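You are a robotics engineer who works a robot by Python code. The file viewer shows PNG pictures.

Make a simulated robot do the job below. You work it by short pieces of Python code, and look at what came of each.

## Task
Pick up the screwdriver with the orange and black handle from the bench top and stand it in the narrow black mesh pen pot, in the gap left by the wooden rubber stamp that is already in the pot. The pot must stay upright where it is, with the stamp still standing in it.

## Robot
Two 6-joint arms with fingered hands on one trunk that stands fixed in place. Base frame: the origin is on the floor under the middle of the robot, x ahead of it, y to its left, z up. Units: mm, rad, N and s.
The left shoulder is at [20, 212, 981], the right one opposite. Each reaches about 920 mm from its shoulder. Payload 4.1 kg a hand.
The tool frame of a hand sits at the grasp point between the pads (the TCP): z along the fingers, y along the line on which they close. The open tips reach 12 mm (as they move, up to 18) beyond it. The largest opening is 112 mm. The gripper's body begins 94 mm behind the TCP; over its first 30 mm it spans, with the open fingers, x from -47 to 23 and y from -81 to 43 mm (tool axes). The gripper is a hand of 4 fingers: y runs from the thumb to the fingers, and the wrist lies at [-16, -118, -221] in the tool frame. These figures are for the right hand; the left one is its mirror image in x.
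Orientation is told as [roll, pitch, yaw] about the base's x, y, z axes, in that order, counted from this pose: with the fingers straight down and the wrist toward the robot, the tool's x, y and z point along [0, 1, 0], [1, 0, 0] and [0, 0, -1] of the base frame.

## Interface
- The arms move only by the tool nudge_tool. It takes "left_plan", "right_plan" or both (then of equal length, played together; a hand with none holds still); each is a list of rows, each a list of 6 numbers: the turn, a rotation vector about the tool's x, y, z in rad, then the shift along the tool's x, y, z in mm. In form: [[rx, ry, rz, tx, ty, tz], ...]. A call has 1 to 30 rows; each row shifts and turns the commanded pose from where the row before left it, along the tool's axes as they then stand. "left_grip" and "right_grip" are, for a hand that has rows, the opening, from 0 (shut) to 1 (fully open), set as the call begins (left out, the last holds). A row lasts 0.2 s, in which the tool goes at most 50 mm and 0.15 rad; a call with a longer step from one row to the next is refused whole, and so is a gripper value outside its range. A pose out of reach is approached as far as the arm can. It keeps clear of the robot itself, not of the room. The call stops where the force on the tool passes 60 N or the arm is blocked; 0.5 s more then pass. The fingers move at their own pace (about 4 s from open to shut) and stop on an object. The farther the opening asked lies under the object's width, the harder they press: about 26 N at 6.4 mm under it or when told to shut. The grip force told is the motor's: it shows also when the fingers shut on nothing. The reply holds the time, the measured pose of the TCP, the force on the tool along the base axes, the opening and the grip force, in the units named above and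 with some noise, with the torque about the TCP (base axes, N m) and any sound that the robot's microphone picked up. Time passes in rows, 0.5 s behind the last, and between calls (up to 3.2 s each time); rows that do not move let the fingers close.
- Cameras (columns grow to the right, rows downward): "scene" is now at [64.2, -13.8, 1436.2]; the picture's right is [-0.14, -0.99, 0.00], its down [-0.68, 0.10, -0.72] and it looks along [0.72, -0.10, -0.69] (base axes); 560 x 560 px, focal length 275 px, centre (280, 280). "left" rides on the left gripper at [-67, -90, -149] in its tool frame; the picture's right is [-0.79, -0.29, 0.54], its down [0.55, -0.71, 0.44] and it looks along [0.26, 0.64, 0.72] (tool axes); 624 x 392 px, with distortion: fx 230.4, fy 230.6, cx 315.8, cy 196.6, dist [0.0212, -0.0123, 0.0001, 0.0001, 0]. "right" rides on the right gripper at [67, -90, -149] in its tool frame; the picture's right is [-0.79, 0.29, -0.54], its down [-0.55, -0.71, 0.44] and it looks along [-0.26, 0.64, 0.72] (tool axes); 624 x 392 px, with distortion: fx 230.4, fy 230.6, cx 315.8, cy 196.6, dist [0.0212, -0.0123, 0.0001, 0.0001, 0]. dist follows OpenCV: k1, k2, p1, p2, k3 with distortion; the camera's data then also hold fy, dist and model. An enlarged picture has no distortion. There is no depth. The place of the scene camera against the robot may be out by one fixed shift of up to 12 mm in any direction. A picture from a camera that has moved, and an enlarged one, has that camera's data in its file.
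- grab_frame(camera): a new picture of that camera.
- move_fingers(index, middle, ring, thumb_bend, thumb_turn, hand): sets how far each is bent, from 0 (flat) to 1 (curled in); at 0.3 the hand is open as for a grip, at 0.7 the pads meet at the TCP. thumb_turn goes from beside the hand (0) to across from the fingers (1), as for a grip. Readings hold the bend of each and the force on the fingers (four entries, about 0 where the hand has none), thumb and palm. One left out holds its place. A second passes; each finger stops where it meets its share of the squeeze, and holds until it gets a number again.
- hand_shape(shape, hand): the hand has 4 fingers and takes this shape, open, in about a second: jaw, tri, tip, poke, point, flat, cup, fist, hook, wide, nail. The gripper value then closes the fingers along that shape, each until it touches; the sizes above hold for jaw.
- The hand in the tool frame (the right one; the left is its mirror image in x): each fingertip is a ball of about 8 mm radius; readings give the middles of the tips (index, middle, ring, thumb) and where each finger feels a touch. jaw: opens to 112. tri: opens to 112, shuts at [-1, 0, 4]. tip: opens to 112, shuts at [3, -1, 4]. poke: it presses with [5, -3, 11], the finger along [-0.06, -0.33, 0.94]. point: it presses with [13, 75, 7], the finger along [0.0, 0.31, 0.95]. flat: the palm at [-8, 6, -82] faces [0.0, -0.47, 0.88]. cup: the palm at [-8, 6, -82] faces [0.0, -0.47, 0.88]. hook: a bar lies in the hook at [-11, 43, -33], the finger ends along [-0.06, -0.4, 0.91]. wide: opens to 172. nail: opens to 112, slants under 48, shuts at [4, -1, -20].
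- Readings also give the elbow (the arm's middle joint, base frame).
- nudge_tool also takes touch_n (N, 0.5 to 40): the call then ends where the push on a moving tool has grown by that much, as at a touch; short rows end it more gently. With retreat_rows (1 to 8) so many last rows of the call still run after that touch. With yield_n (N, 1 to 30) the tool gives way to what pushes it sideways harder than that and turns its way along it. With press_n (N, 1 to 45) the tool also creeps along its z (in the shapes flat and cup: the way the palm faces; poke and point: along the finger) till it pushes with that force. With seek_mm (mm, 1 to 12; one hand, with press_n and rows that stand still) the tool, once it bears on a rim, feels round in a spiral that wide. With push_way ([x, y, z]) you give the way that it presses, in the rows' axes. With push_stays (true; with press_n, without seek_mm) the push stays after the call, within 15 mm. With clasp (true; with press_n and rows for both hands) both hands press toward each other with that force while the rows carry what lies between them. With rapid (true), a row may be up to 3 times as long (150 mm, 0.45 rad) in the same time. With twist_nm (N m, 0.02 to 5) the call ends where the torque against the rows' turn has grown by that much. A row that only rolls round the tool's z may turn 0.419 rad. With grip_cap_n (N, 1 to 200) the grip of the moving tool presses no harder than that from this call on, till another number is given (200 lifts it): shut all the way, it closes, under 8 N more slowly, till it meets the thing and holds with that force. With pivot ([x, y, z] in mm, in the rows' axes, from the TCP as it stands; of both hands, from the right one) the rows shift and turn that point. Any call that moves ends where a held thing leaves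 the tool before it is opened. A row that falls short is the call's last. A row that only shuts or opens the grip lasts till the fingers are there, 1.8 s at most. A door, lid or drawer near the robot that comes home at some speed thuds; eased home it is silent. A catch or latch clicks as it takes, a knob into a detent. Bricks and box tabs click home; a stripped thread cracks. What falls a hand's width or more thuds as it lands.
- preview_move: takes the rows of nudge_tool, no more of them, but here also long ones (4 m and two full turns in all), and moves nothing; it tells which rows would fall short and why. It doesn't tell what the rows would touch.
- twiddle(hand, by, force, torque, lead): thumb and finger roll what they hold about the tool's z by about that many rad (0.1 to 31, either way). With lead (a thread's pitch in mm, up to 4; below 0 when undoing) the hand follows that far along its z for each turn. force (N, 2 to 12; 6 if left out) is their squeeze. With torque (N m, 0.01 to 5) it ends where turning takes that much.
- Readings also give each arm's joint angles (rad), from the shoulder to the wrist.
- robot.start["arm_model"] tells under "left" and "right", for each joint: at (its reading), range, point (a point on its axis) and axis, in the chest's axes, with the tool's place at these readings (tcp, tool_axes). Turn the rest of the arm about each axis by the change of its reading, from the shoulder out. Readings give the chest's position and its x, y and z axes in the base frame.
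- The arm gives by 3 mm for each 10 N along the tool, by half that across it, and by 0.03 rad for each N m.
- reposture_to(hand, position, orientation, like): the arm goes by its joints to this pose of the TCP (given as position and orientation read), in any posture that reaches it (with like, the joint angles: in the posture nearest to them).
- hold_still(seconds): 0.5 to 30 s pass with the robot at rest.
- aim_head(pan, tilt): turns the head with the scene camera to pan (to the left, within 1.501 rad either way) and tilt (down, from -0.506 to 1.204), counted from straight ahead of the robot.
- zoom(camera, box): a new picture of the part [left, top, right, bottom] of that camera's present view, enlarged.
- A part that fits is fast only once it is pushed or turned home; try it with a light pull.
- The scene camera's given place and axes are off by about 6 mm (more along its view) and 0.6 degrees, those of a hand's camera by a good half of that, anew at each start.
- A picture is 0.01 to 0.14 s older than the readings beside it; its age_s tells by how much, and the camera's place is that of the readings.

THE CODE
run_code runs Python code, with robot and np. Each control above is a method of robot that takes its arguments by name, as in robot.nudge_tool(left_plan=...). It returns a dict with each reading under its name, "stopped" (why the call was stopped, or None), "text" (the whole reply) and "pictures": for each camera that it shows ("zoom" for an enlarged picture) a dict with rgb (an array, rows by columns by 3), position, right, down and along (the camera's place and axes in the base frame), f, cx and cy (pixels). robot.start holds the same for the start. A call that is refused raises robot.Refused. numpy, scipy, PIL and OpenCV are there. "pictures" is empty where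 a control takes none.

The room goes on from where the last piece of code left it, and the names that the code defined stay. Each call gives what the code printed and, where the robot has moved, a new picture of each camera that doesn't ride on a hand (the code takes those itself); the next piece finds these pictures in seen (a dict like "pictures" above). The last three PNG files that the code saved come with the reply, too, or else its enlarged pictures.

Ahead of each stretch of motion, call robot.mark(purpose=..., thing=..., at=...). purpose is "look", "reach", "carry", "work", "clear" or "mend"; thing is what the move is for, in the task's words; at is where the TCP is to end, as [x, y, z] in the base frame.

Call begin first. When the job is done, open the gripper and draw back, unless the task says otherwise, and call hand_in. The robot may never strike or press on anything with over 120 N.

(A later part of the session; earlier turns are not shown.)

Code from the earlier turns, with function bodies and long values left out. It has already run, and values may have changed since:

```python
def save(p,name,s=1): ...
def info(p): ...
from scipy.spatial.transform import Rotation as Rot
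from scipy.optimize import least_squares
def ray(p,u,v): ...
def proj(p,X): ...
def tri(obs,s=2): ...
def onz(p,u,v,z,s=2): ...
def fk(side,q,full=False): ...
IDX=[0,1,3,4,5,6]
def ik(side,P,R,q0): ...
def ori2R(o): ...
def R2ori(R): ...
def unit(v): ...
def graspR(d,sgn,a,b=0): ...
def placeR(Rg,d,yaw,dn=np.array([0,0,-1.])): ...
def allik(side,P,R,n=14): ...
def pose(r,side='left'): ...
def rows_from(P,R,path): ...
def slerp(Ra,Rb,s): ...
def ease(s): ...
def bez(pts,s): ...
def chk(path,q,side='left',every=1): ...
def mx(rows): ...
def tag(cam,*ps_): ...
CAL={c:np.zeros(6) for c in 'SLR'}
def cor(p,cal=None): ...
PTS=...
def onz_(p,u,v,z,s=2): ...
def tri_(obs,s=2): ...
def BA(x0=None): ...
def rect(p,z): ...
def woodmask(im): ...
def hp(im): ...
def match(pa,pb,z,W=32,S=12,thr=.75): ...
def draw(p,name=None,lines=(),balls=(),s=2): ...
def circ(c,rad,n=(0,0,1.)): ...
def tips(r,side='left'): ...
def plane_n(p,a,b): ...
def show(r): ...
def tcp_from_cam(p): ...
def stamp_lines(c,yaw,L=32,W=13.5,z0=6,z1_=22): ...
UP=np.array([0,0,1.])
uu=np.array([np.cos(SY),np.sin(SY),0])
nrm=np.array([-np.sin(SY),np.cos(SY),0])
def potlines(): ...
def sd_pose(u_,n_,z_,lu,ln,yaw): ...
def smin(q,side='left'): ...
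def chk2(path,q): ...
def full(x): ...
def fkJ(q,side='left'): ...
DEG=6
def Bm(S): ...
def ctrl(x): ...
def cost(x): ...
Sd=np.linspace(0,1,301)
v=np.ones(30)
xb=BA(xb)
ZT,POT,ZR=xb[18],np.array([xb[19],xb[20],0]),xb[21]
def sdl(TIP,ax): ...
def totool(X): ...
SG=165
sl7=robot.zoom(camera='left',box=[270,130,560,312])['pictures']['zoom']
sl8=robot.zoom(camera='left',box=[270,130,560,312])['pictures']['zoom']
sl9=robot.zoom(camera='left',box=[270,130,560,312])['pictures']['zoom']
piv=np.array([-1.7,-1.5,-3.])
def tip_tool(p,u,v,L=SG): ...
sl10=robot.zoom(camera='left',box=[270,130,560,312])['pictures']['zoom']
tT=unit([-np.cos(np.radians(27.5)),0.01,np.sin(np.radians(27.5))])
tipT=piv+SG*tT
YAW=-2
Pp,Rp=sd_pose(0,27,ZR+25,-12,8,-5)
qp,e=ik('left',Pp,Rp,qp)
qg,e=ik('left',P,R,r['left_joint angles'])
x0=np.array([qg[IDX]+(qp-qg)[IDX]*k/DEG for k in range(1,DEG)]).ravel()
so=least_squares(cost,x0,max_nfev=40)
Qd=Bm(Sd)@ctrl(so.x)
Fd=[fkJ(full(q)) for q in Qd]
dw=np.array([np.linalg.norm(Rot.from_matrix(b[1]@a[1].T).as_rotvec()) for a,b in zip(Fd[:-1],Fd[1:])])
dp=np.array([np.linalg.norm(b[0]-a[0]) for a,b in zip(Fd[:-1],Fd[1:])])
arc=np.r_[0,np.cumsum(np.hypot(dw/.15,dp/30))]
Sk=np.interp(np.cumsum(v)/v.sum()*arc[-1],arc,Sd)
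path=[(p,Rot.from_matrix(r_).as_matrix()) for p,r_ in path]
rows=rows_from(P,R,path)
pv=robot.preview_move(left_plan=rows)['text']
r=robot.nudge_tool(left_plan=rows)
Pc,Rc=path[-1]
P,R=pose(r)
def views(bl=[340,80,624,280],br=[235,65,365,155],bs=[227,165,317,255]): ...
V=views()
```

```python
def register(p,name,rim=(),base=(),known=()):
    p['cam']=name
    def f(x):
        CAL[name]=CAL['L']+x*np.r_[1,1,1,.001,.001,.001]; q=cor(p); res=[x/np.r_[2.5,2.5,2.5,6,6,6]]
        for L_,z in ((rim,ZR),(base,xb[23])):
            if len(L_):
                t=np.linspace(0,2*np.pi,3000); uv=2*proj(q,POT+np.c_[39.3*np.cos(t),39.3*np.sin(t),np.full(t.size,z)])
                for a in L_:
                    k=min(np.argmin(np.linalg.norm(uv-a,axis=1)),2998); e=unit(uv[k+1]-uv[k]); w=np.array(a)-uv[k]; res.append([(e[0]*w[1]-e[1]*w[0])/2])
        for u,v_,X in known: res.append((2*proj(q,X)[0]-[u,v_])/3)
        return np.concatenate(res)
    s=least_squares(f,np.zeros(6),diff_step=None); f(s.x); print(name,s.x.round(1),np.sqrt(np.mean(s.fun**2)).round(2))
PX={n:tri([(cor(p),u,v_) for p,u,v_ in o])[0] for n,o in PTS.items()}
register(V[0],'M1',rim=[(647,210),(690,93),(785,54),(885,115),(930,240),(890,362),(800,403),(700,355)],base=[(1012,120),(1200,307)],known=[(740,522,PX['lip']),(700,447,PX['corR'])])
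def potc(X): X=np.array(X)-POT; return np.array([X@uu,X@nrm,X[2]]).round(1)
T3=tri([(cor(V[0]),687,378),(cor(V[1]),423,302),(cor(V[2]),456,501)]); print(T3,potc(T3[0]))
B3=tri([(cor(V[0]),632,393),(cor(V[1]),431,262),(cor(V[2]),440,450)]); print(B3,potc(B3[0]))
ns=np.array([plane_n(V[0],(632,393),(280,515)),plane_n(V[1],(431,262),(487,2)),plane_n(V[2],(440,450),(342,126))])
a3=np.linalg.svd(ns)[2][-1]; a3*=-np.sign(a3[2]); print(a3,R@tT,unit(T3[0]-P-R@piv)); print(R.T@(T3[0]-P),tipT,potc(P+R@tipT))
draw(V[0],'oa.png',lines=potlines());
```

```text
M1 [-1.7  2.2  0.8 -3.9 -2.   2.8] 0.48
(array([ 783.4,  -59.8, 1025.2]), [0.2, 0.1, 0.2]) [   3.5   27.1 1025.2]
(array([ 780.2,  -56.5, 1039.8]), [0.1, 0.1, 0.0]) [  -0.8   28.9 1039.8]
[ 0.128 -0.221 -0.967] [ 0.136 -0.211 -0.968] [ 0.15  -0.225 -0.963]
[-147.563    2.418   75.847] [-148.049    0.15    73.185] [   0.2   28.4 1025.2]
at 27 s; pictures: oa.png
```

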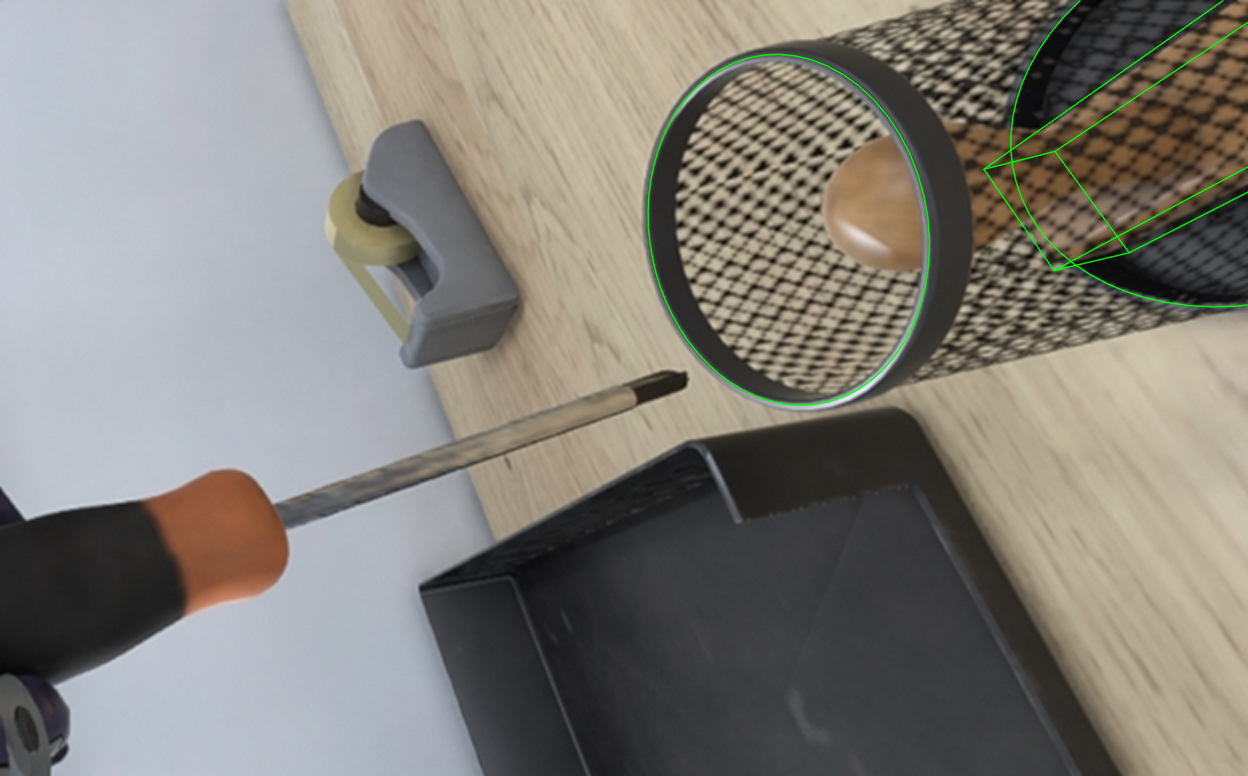

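```python
Pm=(P+tcp_from_cam(V[0])[0]+Pc)/3; Rm=slerp(R,Rc,.5)
tipT=Rm.T@(T3[0]-Pm); tT=Rm.T@unit(a3+unit(T3[0]-Pm-Rm@piv)); print(tipT,tT)
up0=-(Rm@tT); lu0=np.degrees(np.arctan2(up0@uu,up0[2])); ln0=np.degrees(np.arctan2(up0@nrm,up0[2])); c0=potc(T3[0]); print(lu0,ln0)
Pe,Re=sd_pose(0,21.5,ZT+16,0,7,1)
N=15; path=[]
for i in range(1,N+1):
    s=ease(i/N); Ri=slerp(Rm,Re,s); tp=POT+uu*c0[0]*(1-s)+nrm*(c0[1]+(21.5-c0[1])*s*s)+UP*(c0[2]+(ZT+16-c0[2])*s); path.append((tp-Ri@tipT,Ri))
qe=chk2(path,r['left_joint angles']); rows=rows_from(Pm,Rm,path); print(mx(rows))
pv=robot.preview_move(left_plan=rows)['text']; print(pv)
if pv.startswith('every row is in reach'):
    robot.mark(purpose='carry',thing='screwdriver with the orange and black handle',at=path[-1][0].round().tolist())
    r=robot.nudge_tool(left_plan=rows); show(r); Pc,Rc=path[-1]; print(Pc,R2ori(Rc)); P,R=pose(r)
    V=views([370,110,540,230],[228,80,328,156],[236,185,306,255])
    for p,n in zip(V,'abc'): draw(p,'o'+n+'.png',lines=potlines()[:2])
```

```text
[-147.199    1.55    76.402] [-0.884  0.02   0.468]
-12.700530896238215 8.48578255877621
0 [ 762.  -25. 1185.] [-0.39  0.81  0.78  0.7   0.49 -2.25] 0.0 -0.17 tip [ 783.  -60. 1024.] cam [ 607.   74. 1153.] wrist [ 570.  124. 1248.] elb [ 292.  186. 1236.]
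1 [ 763.  -26. 1181.] [-0.39  0.81  0.78  0.69  0.49 -2.24] 0.0 -0.17 tip [ 783.  -60. 1020.] cam [ 608.   73. 1151.] wrist [ 571.  123. 1246.] elb [ 293.  185. 1235.]
2 [ 764.  -27. 1176.] [-0.39  0.82  0.78  0.67  0.48 -2.22] 0.0 -0.18 tip [ 783.  -60. 1014.] cam [ 608.   72. 1148.] wrist [ 573.  121. 1244.] elb [ 295.  183. 1233.]
3 [ 766.  -28. 1168.] [-0.4   0.83  0.77  0.64  0.48 -2.19] 0.0 -0.18 tip [ 783.  -60. 1006.] cam [ 610.   70. 1143.] wrist [ 575.  118. 1241.] elb [ 297.  180. 1230.]
4 [ 768.  -30. 1160.] [-0.4   0.85  0.77  0.61  0.48 -2.15] 0.0 -0.18 tip [782. -60. 997.] cam [ 611.   68. 1139.] wrist [ 578.  115. 1237.] elb [ 299.  177. 1227.]
5 [ 771.  -32. 1151.] [-0.4   0.86  0.76  0.57  0.48 -2.11] 0.0 -0.18 tip [782. -60. 987.] cam [ 612.   65. 1133.] wrist [ 581.  111. 1232.] elb [ 302.  173. 1223.]
6 [ 773.  -34. 1141.] [-0.41  0.88  0.75  0.53  0.48 -2.07] 0.0 -0.18 tip [782. -60. 977.] cam [ 614.   62. 1127.] wrist [ 584.  107. 1228.] elb [ 305.  169. 1219.]
7 [ 776.  -36. 1130.] [-0.41  0.9   0.74  0.49  0.48 -2.03] 0.0 -0.18 tip [781. -61. 966.] cam [ 616.   59. 1121.] wrist [ 588.  103. 1223.] elb [ 308.  164. 1214.]
8 [ 779.  -38. 1120.] [-0.41  0.92  0.73  0.45  0.49 -1.98] 0.0 -0.18 tip [780. -61. 956.] cam [ 618.   56. 1115.] wrist [ 592.   98. 1218.] elb [ 312.  160. 1209.]
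9 [ 781.  -40. 1110.] [-0.41  0.94  0.71  0.41  0.49 -1.94] 0.0 -0.18 tip [780. -62. 946.] cam [ 619.   53. 1110.] wrist [ 595.   94. 1213.] elb [ 315.  155. 1204.]
10 [ 783.  -42. 1101.] [-0.42  0.96  0.7   0.38  0.5  -1.91] 0.0 -0.18 tip [779. -62. 937.] cam [ 621.   50. 1104.] wrist [ 598.   90. 1208.] elb [ 318.  151. 1198.]
11 [ 785.  -44. 1094.] [-0.42  0.98  0.68  0.35  0.5  -1.87] 0.0 -0.18 tip [779. -63. 929.] cam [ 623.   47. 1100.] wrist [ 601.   87. 1205.] elb [ 320.  147. 1194.]
12 [ 786.  -46. 1088.] [-0.42  0.99  0.67  0.33  0.51 -1.85] 0.0 -0.18 tip [778. -63. 923.] cam [ 624.   45. 1096.] wrist [ 603.   84. 1201.] elb [ 322.  144. 1190.]
13 [ 787.  -47. 1084.] [-0.42  1.    0.66  0.31  0.51 -1.84] 0.0 -0.17 tip [778. -63. 919.] cam [ 624.   44. 1094.] wrist [ 605.   82. 1199.] elb [ 324.  142. 1188.]
14 [ 788.  -47. 1083.] [-0.42  1.    0.66  0.31  0.51 -1.83] 0.0 -0.17 tip [778. -64. 918.] cam [ 625.   44. 1093.] wrist [ 605.   81. 1199.] elb [ 324.  142. 1187.]
(np.float64(0.024), np.float64(10.8))
every row is in reach
left fingertips at the last pose, as now bent (base frame): [[787.0, -68.0, 1076.0], [797.0, -66.0, 1092.0], [747.0, -18.0, 1137.0], [790.0, -24.0, 1080.0]]
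stopped: None
time: 30.1
left_position: [787.5, -45.8, 1084.2]
left_orientation: [1.041, -0.088, -1.563]
left_wrist_force: [1.0, -0.3, -0.6]
left_torque: [-0.01, 0.0, -0.04]
left_gripper_width: 26.5
left_grip_force: 11.1
left_shape: tri
left_bend: [0.61, 0.61, 1.0, 0.6, 1.0]
left_finger forces: [7.8, 3.4, 0.0, 0.0, 11.3, 0.0]
left_fingertips: [[-8.1, 21.0, 3.8], [11.3, 20.0, 4.1], [27.4, -23.5, -62.5], [0.9, -24.0, 3.2]]
left_touch: [[-8.4, 15.0, 5.7], [10.9, 14.8, 2.3], -, [-0.9, -17.3, 1.8]]
left_joint angles: [-0.424, 0.998, 0.0, 0.67, 0.302, 0.504, -1.831]
left_elbow: [322.9, 141.5, 1184.8]
left joints allow a turn about the tool's z of: [0.175, -0.349]
[ 787.512  -46.881 1082.769] [ 1.034 -0.091 -1.565]
at 30 s; pictures: scene, oa.png, ob.png, oc.png
```

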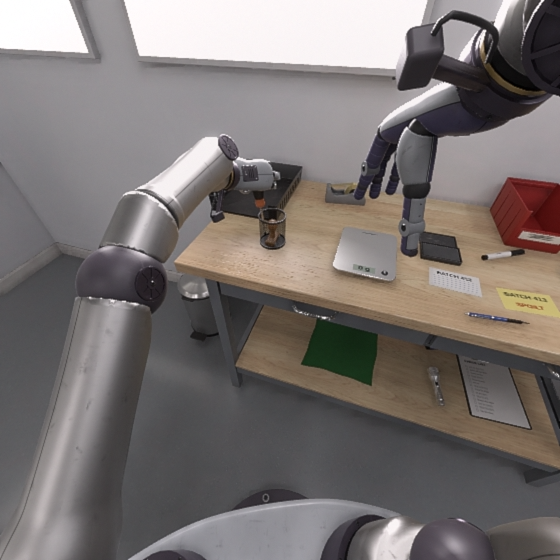

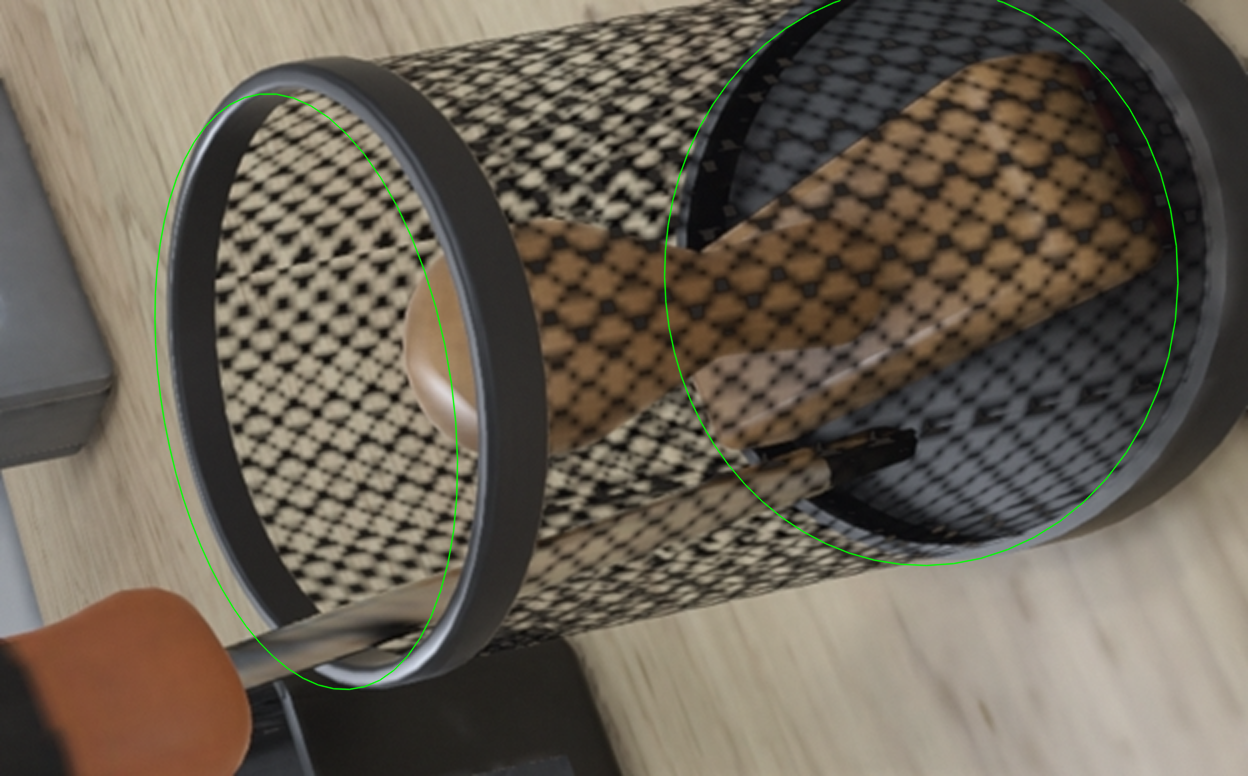

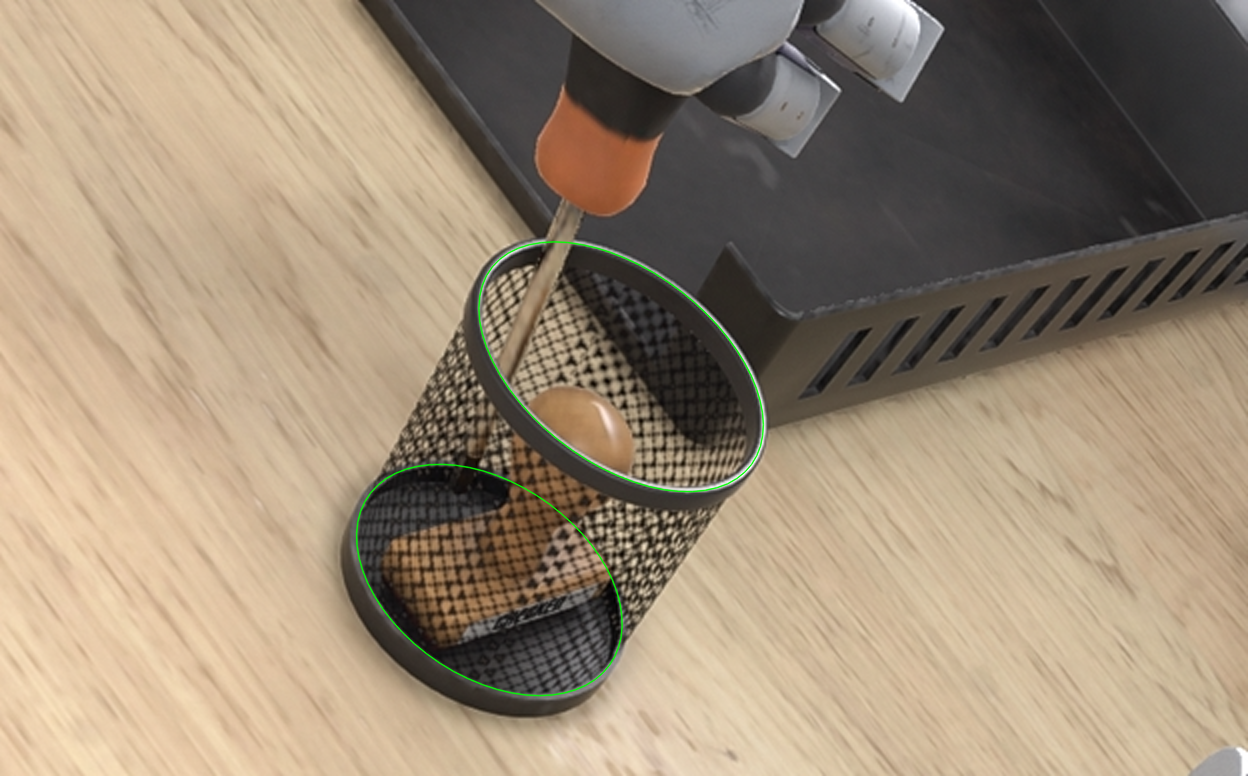

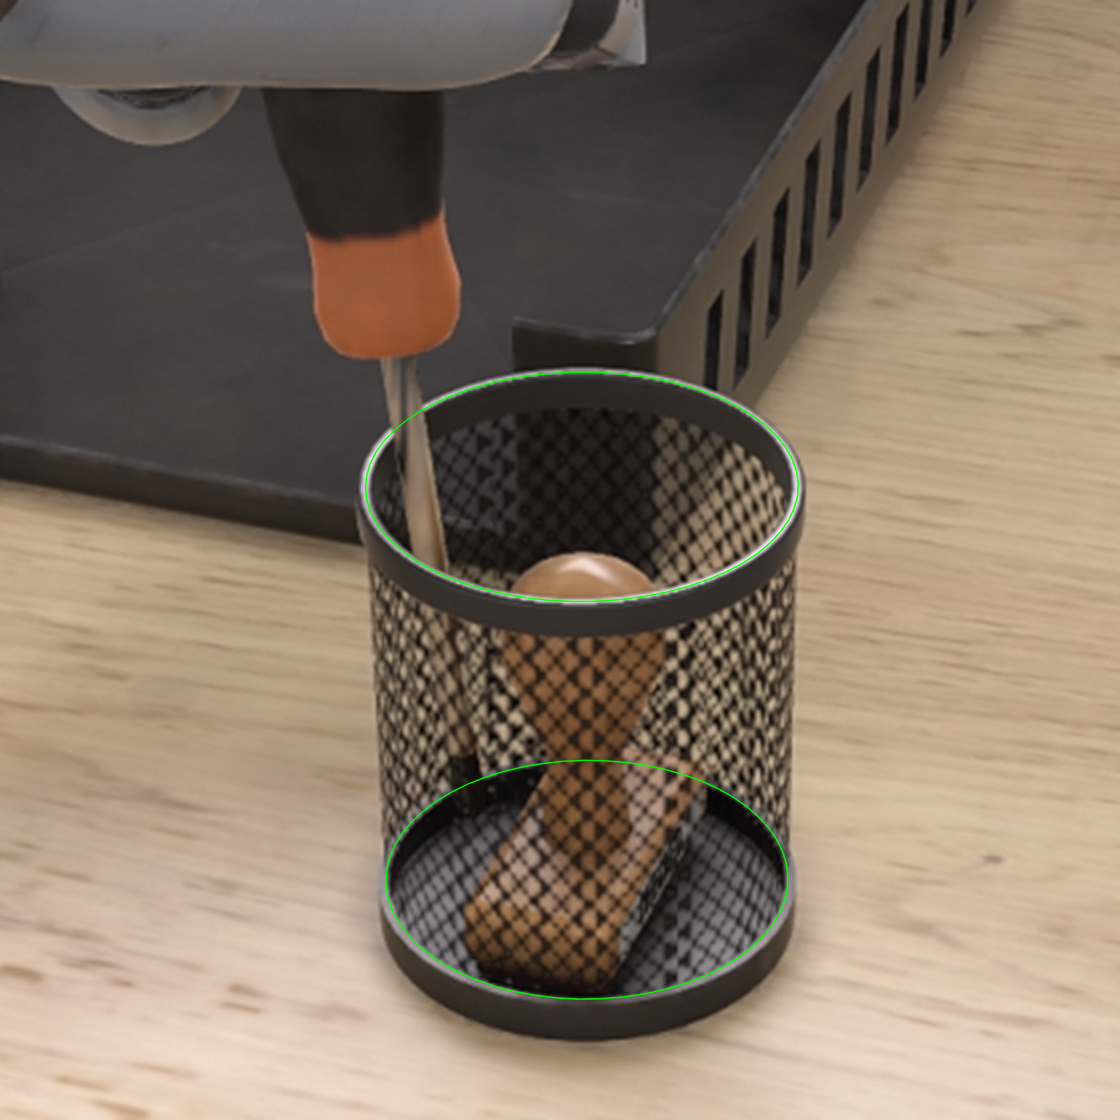

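```python
register(V[0],'M2',rim=[(171,300),(192,165),(290,88),(400,165),(470,310),(482,480),(445,625),(370,678),(290,640),(205,485)],base=[(684,200),(740,85),(1120,40),(1210,260),(1150,445),(940,549),(830,522)])
T4=tri([(cor(V[0]),917,440),(cor(V[1]),458,493),(cor(V[2]),471,815)]); print(T4,potc(T4[0]))
B4=tri([(cor(V[0]),822,474),(cor(V[1]),473,458),(cor(V[2]),461,752)]); print(B4,potc(B4[0]))
LN=[(V[0],(822,474),(238,667)),(V[1],(505,372),(572,205)),(V[2],(429,555),(398,360))]
# fit a line to all edge-middle points
def fitline(obs):
    def f(x):
        a=POT+x[0]*uu+x[1]*nrm+UP*920; b=POT+x[2]*uu+x[3]*nrm+UP*ZR; e=unit(b-a); out=[]
        for p,u,v_ in obs:
            o,dd=ray(cor(p),u/2,v_/2); out.append((a-o)@unit(np.cross(dd,e)))
        return out
    s=least_squares(f,[0,21,0,31]); return s.x.round(1),np.abs(s.fun).max().round(2)
print(fitline([(p,*a) for p,a,b in LN]+[(p,*b) for p,a,b in LN]+[(V[0],917,440),(V[1],473,458),(V[2],461,752),(V[1],596,165),(V[2],387,290)]))
print('model',potc(Pc+Rc@tipT),potc(P+R@tipT))
draw(V[0],'oa.png',lines=potlines()+[circ(POT+UP*(ZT+3),37.7)]);
```

```text
M2 [-2.   0.2  0.3 -1.5 -4.4  8.6] 1.38
(array([779.8, -62.1, 920.4]), [0.5, 0.5, 0.5]) [  1.1  23.6 920.4]
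(array([780.9, -60.8, 934.1]), [0.1, 0.8, 0.8]) [  1.6  25.2 934.1]
(array([ 1.4, 23.7,  0.5, 32.4]), np.float64(1.0))
model [ -0.   21.5 918. ] [  0.5  23.4 919.3]
at 30 s; pictures: oa.png
```

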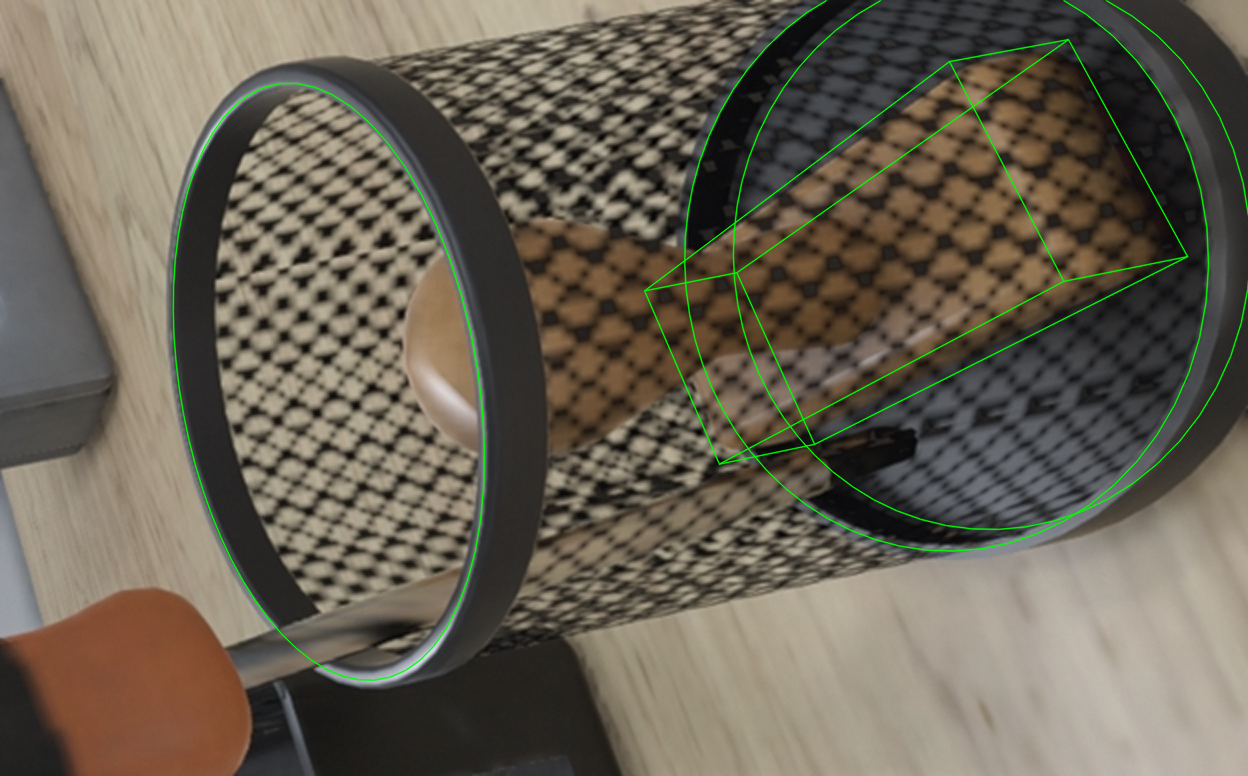

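```python
Pm=(P+Pc)/2; Rm=slerp(R,Rc,.5)
tp0=POT+1.3*uu+23.7*nrm+UP*920.4; up0=unit(POT+.5*uu+32.4*nrm+UP*ZR-tp0); tipT=Rm.T@(tp0-Pm)
tp1=POT+.4*uu+19.2*nrm+UP*905; up1=unit(POT+.7*uu+33.3*nrm+UP*ZR-tp1)
w=np.cross(up0,up1); path=[]
for s,z in [(.25,917.5),(.6,913.5),(.9,910),(1,907.5),(1,906.2),(1,905.2),(1,904.3),(1,903.4),(1,902.5),(1,901.6)]:
    Ri=Rot.from_rotvec(w*s).as_matrix()@Rm; tp=tp0+(tp1-tp0)*s; tp[2]=z; path.append((tp-Ri@tipT,Ri))
robot.mark(purpose='carry',thing='screwdriver with the orange and black handle',at=path[5][0].round().tolist())
r=robot.nudge_tool(left_plan=rows_from(Pm,Rm,path),touch_n=1.0); show(r); P,R=pose(r); print(potc(P+R@tipT))
V=views([370,110,540,230],[228,80,328,156],[236,185,306,255])
save(V[0],'oa.png',2)
for p,n in zip(V[1:],'bc'): draw(p,'o'+n+'.png',lines=potlines()[:2])
```

```text
stopped: stopped in row 7 (left hand): the force on the tool changed by as much as was asked; the commanded pose now lies on the row's line, as far along as the tool got
time: 32.1
left_position: [789.1, -45.1, 1068.1]
left_orientation: [1.007, -0.115, -1.56]
left_wrist_force: [0.1, 0.1, 0.4]
left_torque: [0.0, 0.04, 0.01]
left_gripper_width: 26.5
left_grip_force: 10.8
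left_shape: tri
left_bend: [0.61, 0.61, 1.0, 0.6, 1.0]
left_finger forces: [7.9, 3.3, 0.0, 0.0, 11.3, 0.0]
left_fingertips: [[-8.1, 21.0, 3.8], [11.3, 20.0, 4.1], [27.4, -23.5, -62.5], [-0.6, -22.0, 2.4]]
left_touch: [[-8.1, 15.9, 5.5], [9.6, 14.8, 1.6], -, [0.1, -16.9, 1.7]]
left_joint angles: [-0.407, 1.016, 0.0, 0.663, 0.354, 0.515, -1.847]
left_elbow: [328.4, 144.3, 1182.0]
left joints allow a turn about the tool's z of: [0.175, -0.349]
stopped in row 7 (left hand): the force on the tool changed by as much as was asked; the commanded pose now lies on the row's line, as far along as the tool got
[ -0.5  19.7 905.8]
at 32 s; pictures: scene, oa.png, ob.png, oc.png
```

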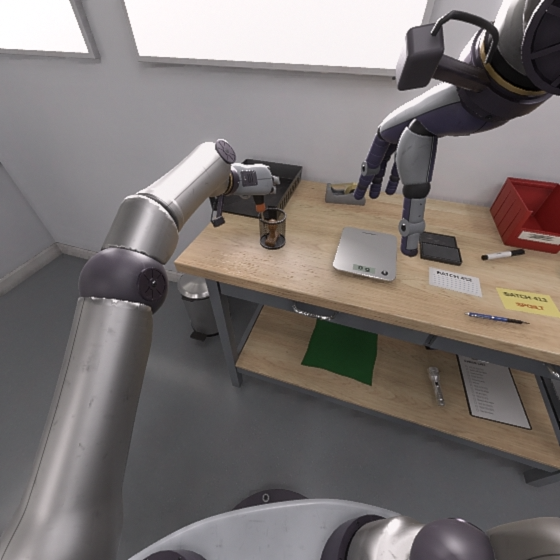

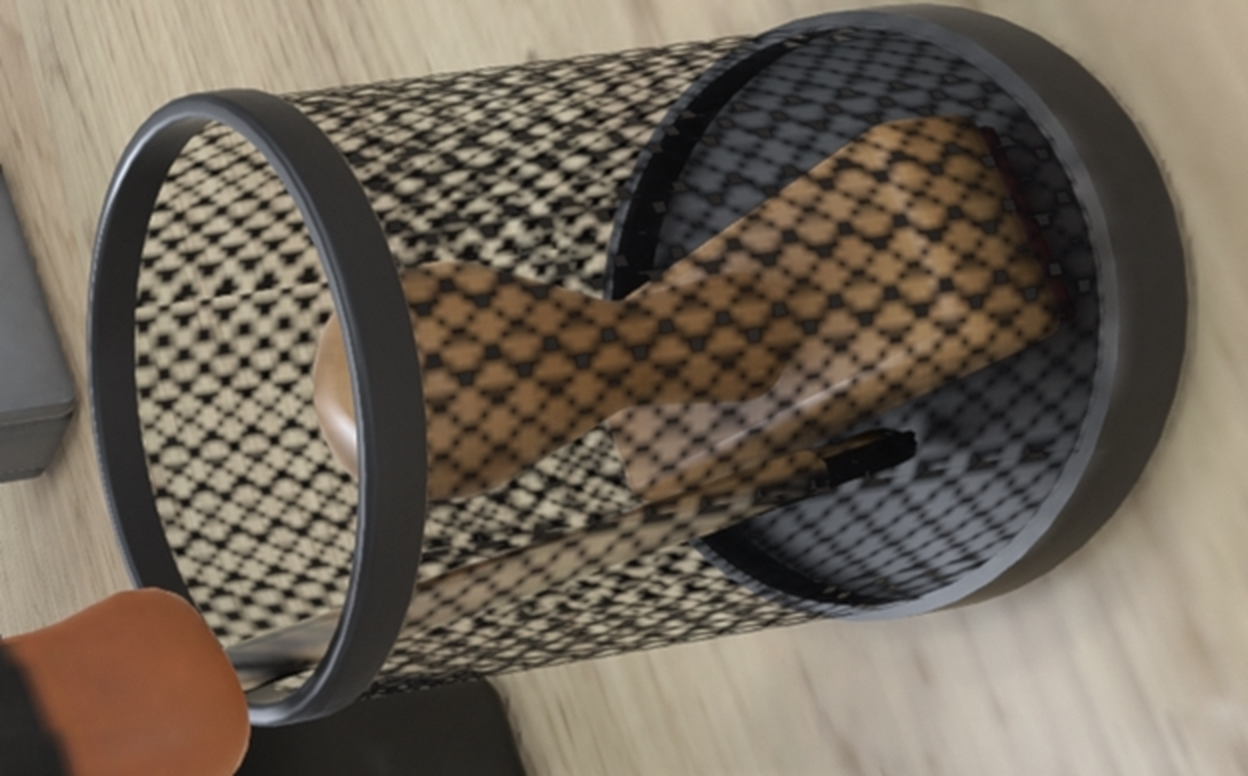

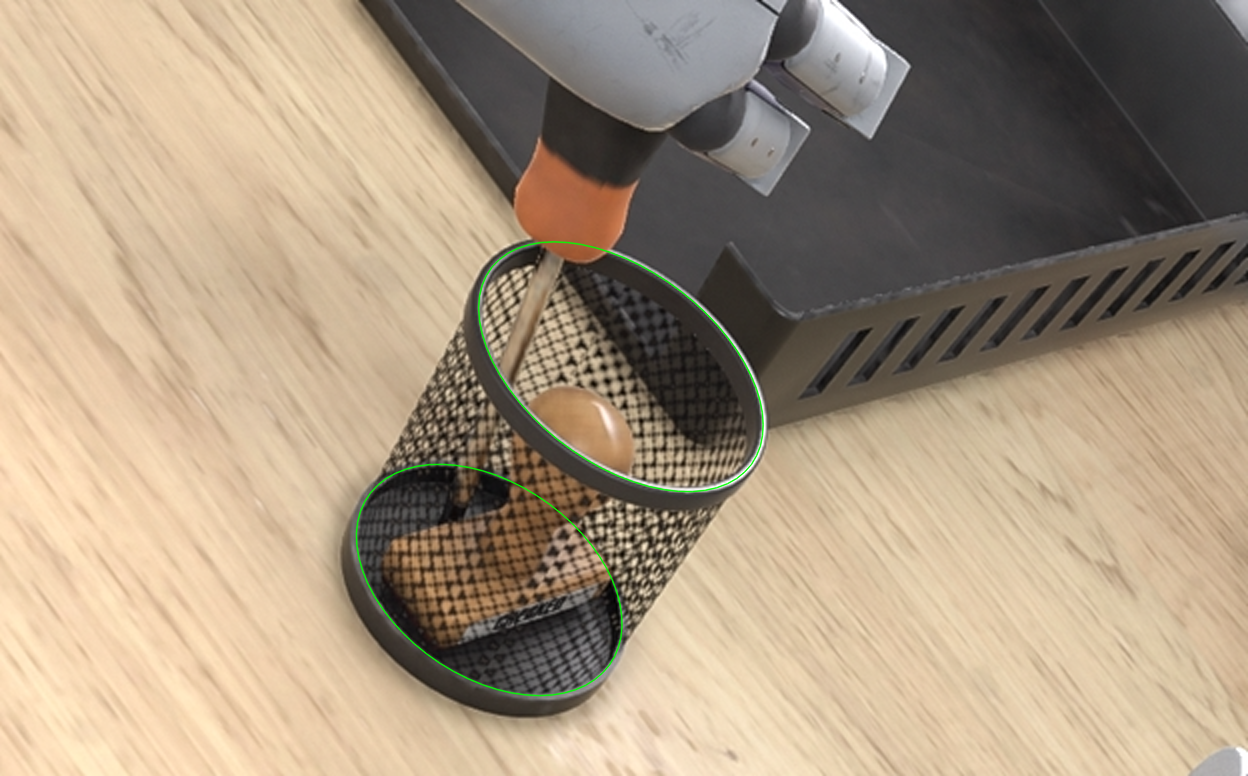

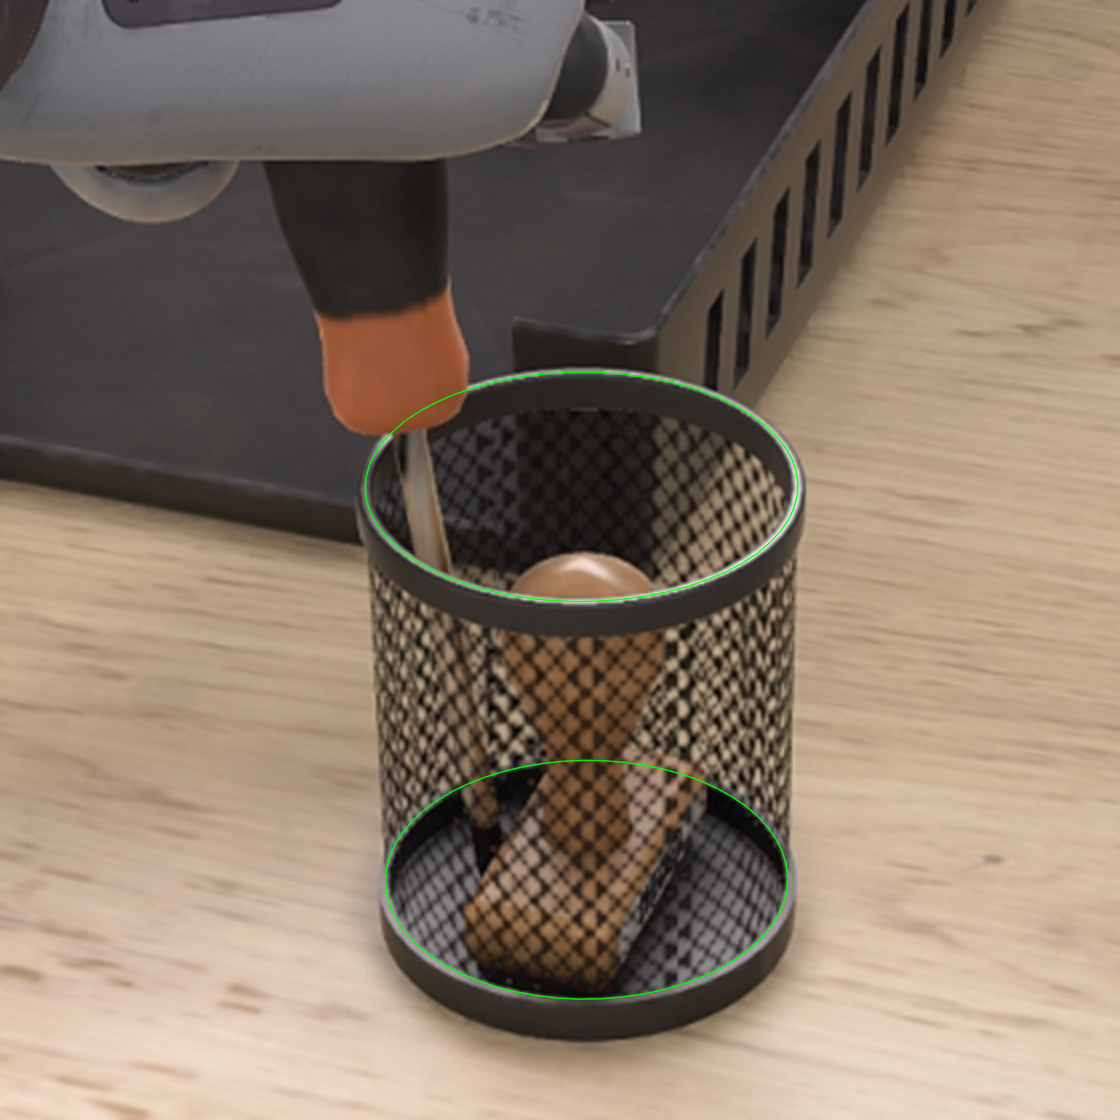

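```python
robot.mark(purpose='clear',thing='screwdriver with the orange and black handle',at=P.round().tolist())
r=robot.nudge_tool(left_plan=[[0]*6],left_grip=0.5); show(r); P,R=pose(r)
V=views([270,100,560,312],[228,80,328,156],[236,185,306,255])
save(V[0],'oa.png',2)
for p,n in zip(V[1:],'bc'): draw(p,'o'+n+'.png',lines=potlines()[:2])
```

```text
stopped: None
time: 33.8
left_position: [789.3, -46.8, 1069.0]
left_orientation: [1.007, -0.113, -1.56]
left_wrist_force: [-0.1, 0.2, -0.6]
left_mean force: [-0.06, -0.13, 0.06]
left_torque: [0.01, 0.02, 0.05]
left_gripper_width: 55.3
left_grip_force: 0.1
left_shape: tri
left_bend: [0.5, 0.5, 0.94, 0.5, 1.0]
left_finger forces: [0.0, 0.0, 0.0, 0.1, 0.1, 0.0]
left_fingertips: [[-9.2, 34.8, 4.7], [10.8, 36.1, 4.6], [26.8, -21.9, -44.9], [-0.1, -37.1, 3.2]]
left_joint angles: [-0.407, 1.016, 0.0, 0.661, 0.351, 0.515, -1.843]
left_elbow: [328.4, 144.3, 1182.0]
left joints allow a turn about the tool's z of: [0.175, -0.349]
at 34 s; pictures: scene, oa.png, ob.png, oc.png
```

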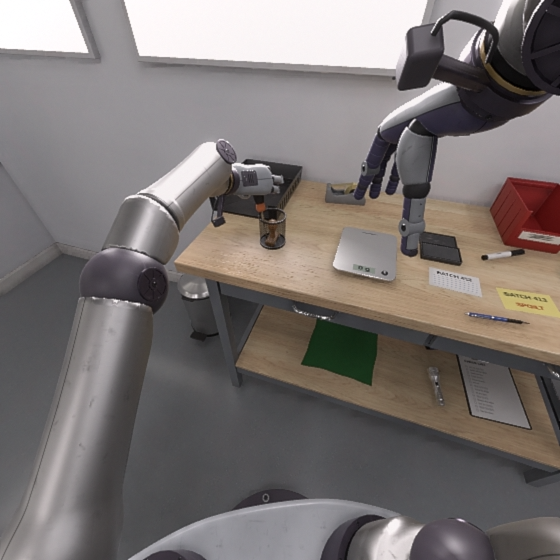

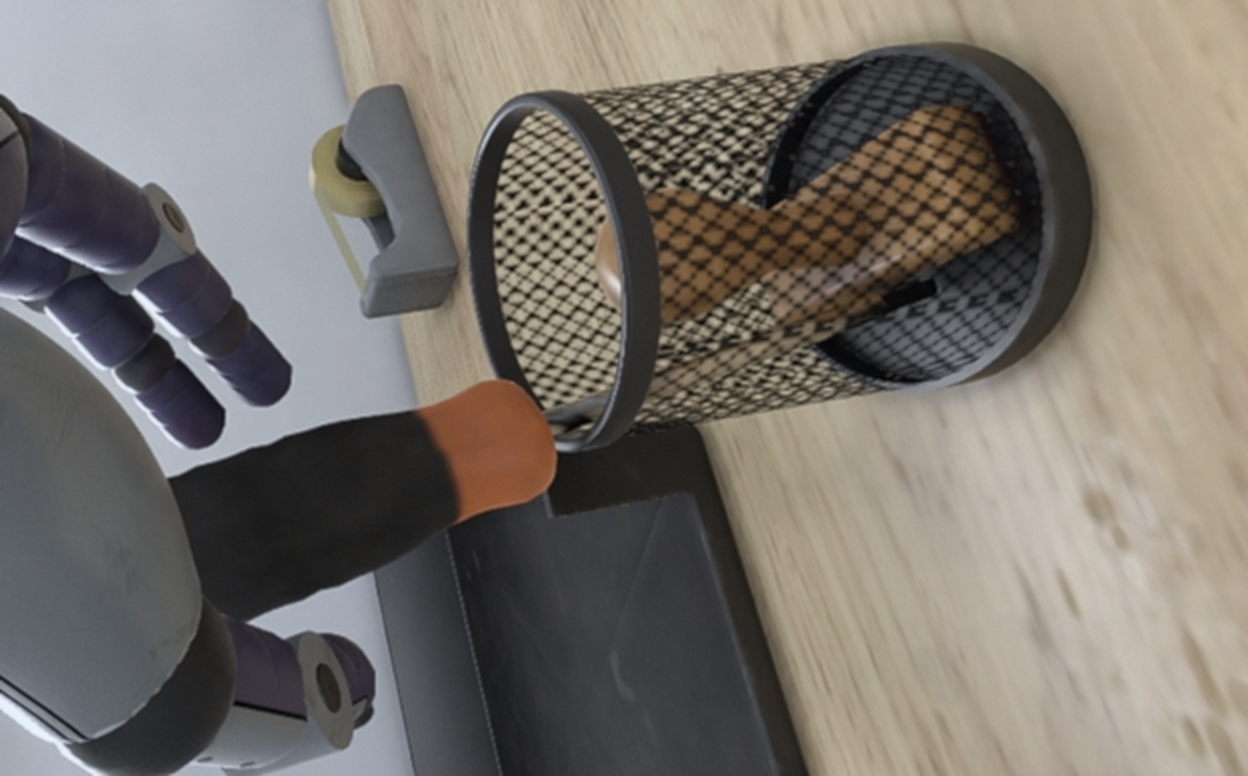

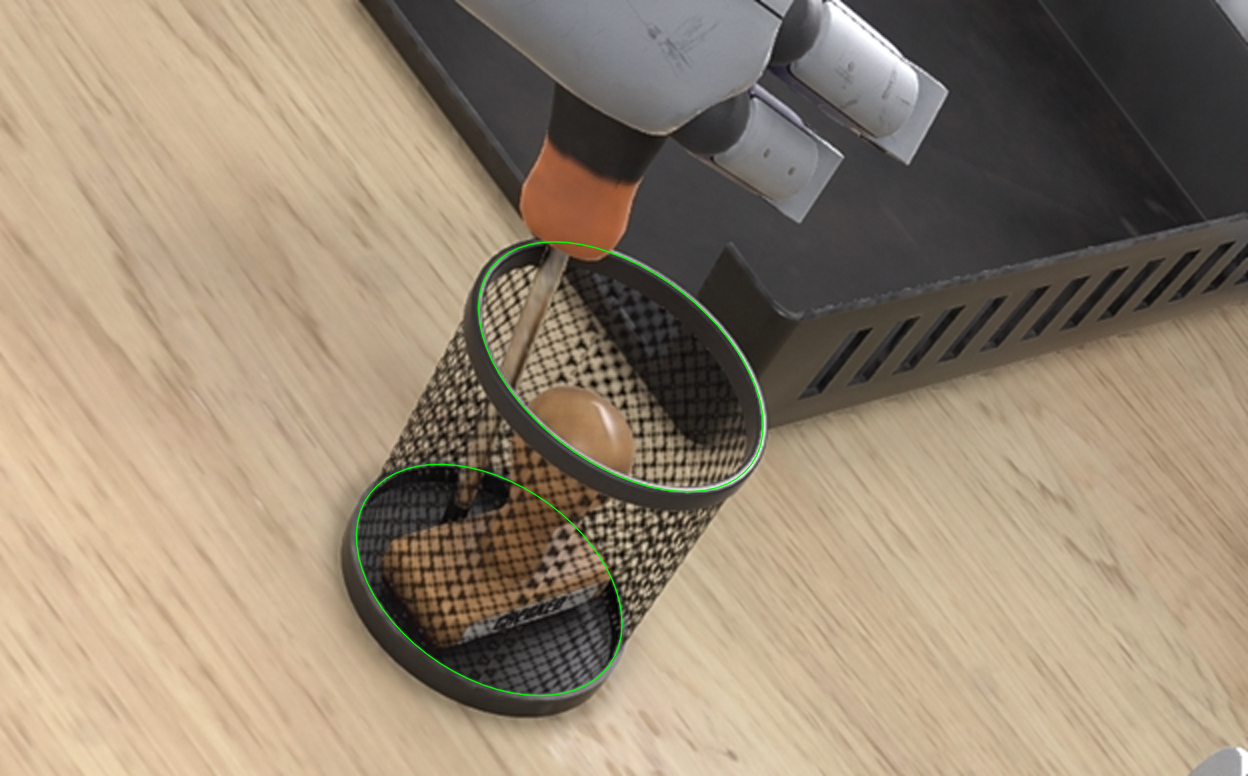

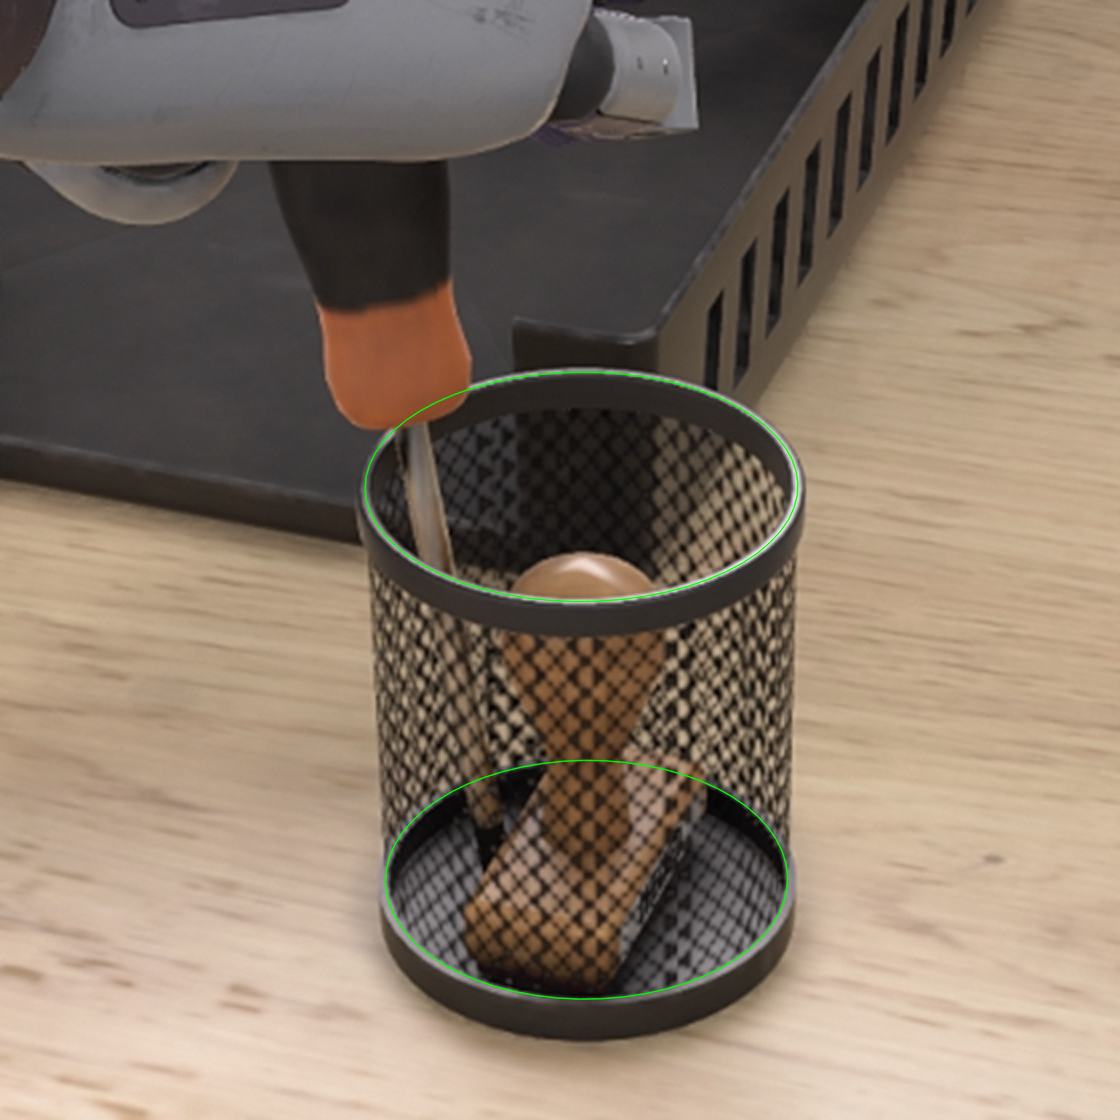

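```python
q0,e=ik('left',P,R,r['left_joint angles'])
Pe=P+np.array([-125,25,55.])
def f(x):
    p,r_=fk('left',full(x)); return np.r_[p-Pe,15*Rot.from_matrix(r_@R.T).as_rotvec(),8*(x-q0[IDX])[3:]]
qe=full(least_squares(f,q0[IDX]).x); Pe,Re=fk('left',qe); Re=Rot.from_matrix(Re).as_matrix()
N=11; path=[(bez([P,P-60*R[:,2],Pe],ease(i/N)),slerp(R,Re,ease(i/N)**1.3)) for i in range(1,N+1)]
chk2(path,q0); rows=rows_from(P,R,path); print(mx(rows)); pv=robot.preview_move(left_plan=rows)['text']; print(pv)
```

```text
0 [ 787.  -47. 1070.] [-0.41  1.01  0.67  0.35  0.51 -1.84] 0.0 -0.18 tip [774. -66. 908.] cam [ 624.   44. 1083.] wrist [ 607.   84. 1188.] elb [ 326.  144. 1184.]
1 [ 780.  -46. 1074.] [-0.42  0.98  0.72  0.35  0.49 -1.84] 0.0 -0.19 tip [768. -66. 912.] cam [ 618.   44. 1088.] wrist [ 601.   85. 1193.] elb [ 321.  148. 1193.]
2 [ 770.  -45. 1080.] [-0.42  0.93  0.79  0.36  0.47 -1.85] 0.0 -0.2 tip [757. -64. 918.] cam [ 608.   46. 1094.] wrist [ 592.   86. 1200.] elb [ 313.  154. 1206.]
3 [ 757.  -43. 1087.] [-0.43  0.88  0.87  0.36  0.45 -1.85] 0.0 -0.2 tip [742. -62. 925.] cam [ 595.   49. 1102.] wrist [ 580.   88. 1208.] elb [ 302.  161. 1221.]
4 [ 741.  -41. 1095.] [-0.44  0.83  0.95  0.37  0.43 -1.85] 0.0 -0.2 tip [726. -59. 933.] cam [ 580.   52. 1111.] wrist [ 566.   92. 1217.] elb [ 290.  169. 1236.]
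5 [ 724.  -37. 1102.] [-0.45  0.77  1.04  0.37  0.42 -1.85] 0.0 -0.2 tip [707. -55. 940.] cam [ 564.   56. 1120.] wrist [ 550.   96. 1226.] elb [ 276.  178. 1251.]
6 [ 707.  -33. 1109.] [-0.46  0.71  1.11  0.37  0.4  -1.85] 0.0 -0.19 tip [689. -51. 947.] cam [ 547.   61. 1128.] wrist [ 535.  101. 1234.] elb [ 263.  187. 1264.]
7 [ 691.  -29. 1115.] [-0.47  0.66  1.18  0.37  0.4  -1.85] 0.0 -0.19 tip [671. -46. 953.] cam [ 532.   67. 1136.] wrist [ 521.  106. 1242.] elb [ 250.  195. 1275.]
8 [ 677.  -25. 1120.] [-0.48  0.62  1.23  0.37  0.39 -1.84] 0.0 -0.19 tip [656. -42. 958.] cam [ 519.   71. 1141.] wrist [ 509.  110. 1248.] elb [ 239.  202. 1284.]
9 [ 668.  -23. 1123.] [-0.48  0.59  1.27  0.37  0.39 -1.84] 0.0 -0.18 tip [646. -39. 961.] cam [ 510.   74. 1145.] wrist [ 500.  113. 1252.] elb [ 231.  207. 1289.]
10 [ 664.  -22. 1124.] [-0.48  0.58  1.28  0.37  0.39 -1.84] 0.0 -0.18 tip [643. -38. 962.] cam [ 507.   76. 1147.] wrist [ 497.  115. 1253.] elb [ 229.  209. 1291.]
(np.float64(0.011), np.float64(19.0))
every row is in reach
left fingertips at the last pose, as now bent (base frame): [[662.0, -56.0, 1117.0], [674.0, -55.0, 1133.0], [644.0, 8.0, 1169.0], [668.0, 17.0, 1118.0]]
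at 34 s; pictures: scene
```

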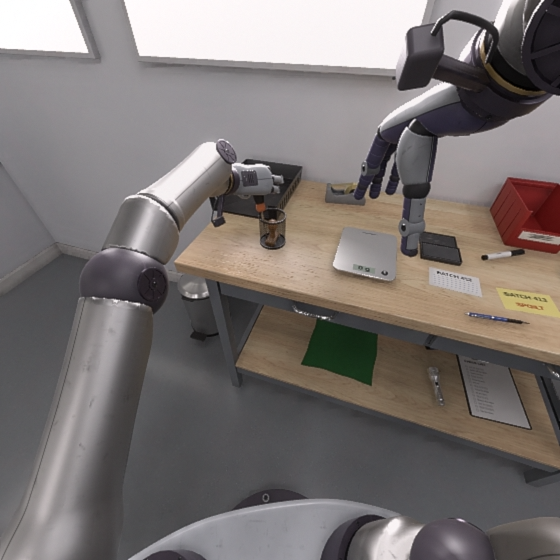

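```python
robot.mark(purpose='clear',thing='screwdriver with the orange and black handle',at=Pe.round().tolist())
r=robot.nudge_tool(left_plan=rows,left_grip=1.0); show(r)
V=views([270,100,560,312],[215,55,365,160],[222,160,322,260])
save(V[0],'oa.png',2)
for p,n in zip(V[1:],'bc'): draw(p,'o'+n+'.png',lines=potlines()[:2])
```

```text
stopped: None
time: 36.3
left_position: [664.9, -19.7, 1122.4]
left_orientation: [0.962, -0.099, -1.601]
left_wrist_force: [-0.2, -0.3, 0.4]
left_torque: [0.04, 0.0, 0.01]
left_gripper_width: 112.0
left_grip_force: 0.0
left_shape: tri
left_bend: [0.3, 0.3, 0.94, 0.3, 0.97]
left_finger forces: [0.1, 0.0, 0.0, 0.0, 0.0, 0.1]
left_fingertips: [[-12.3, 63.1, 3.6], [11.2, 63.8, 5.8], [26.9, -20.1, -45.1], [-0.2, -64.0, 1.2]]
left_joint angles: [-0.476, 0.581, 0.0, 1.286, 0.398, 0.38, -1.873]
left_elbow: [227.8, 209.7, 1291.4]
left joints allow a turn about the tool's z of: [1.047, -0.349]
at 36 s; pictures: scene, oa.png, ob.png, oc.png
```

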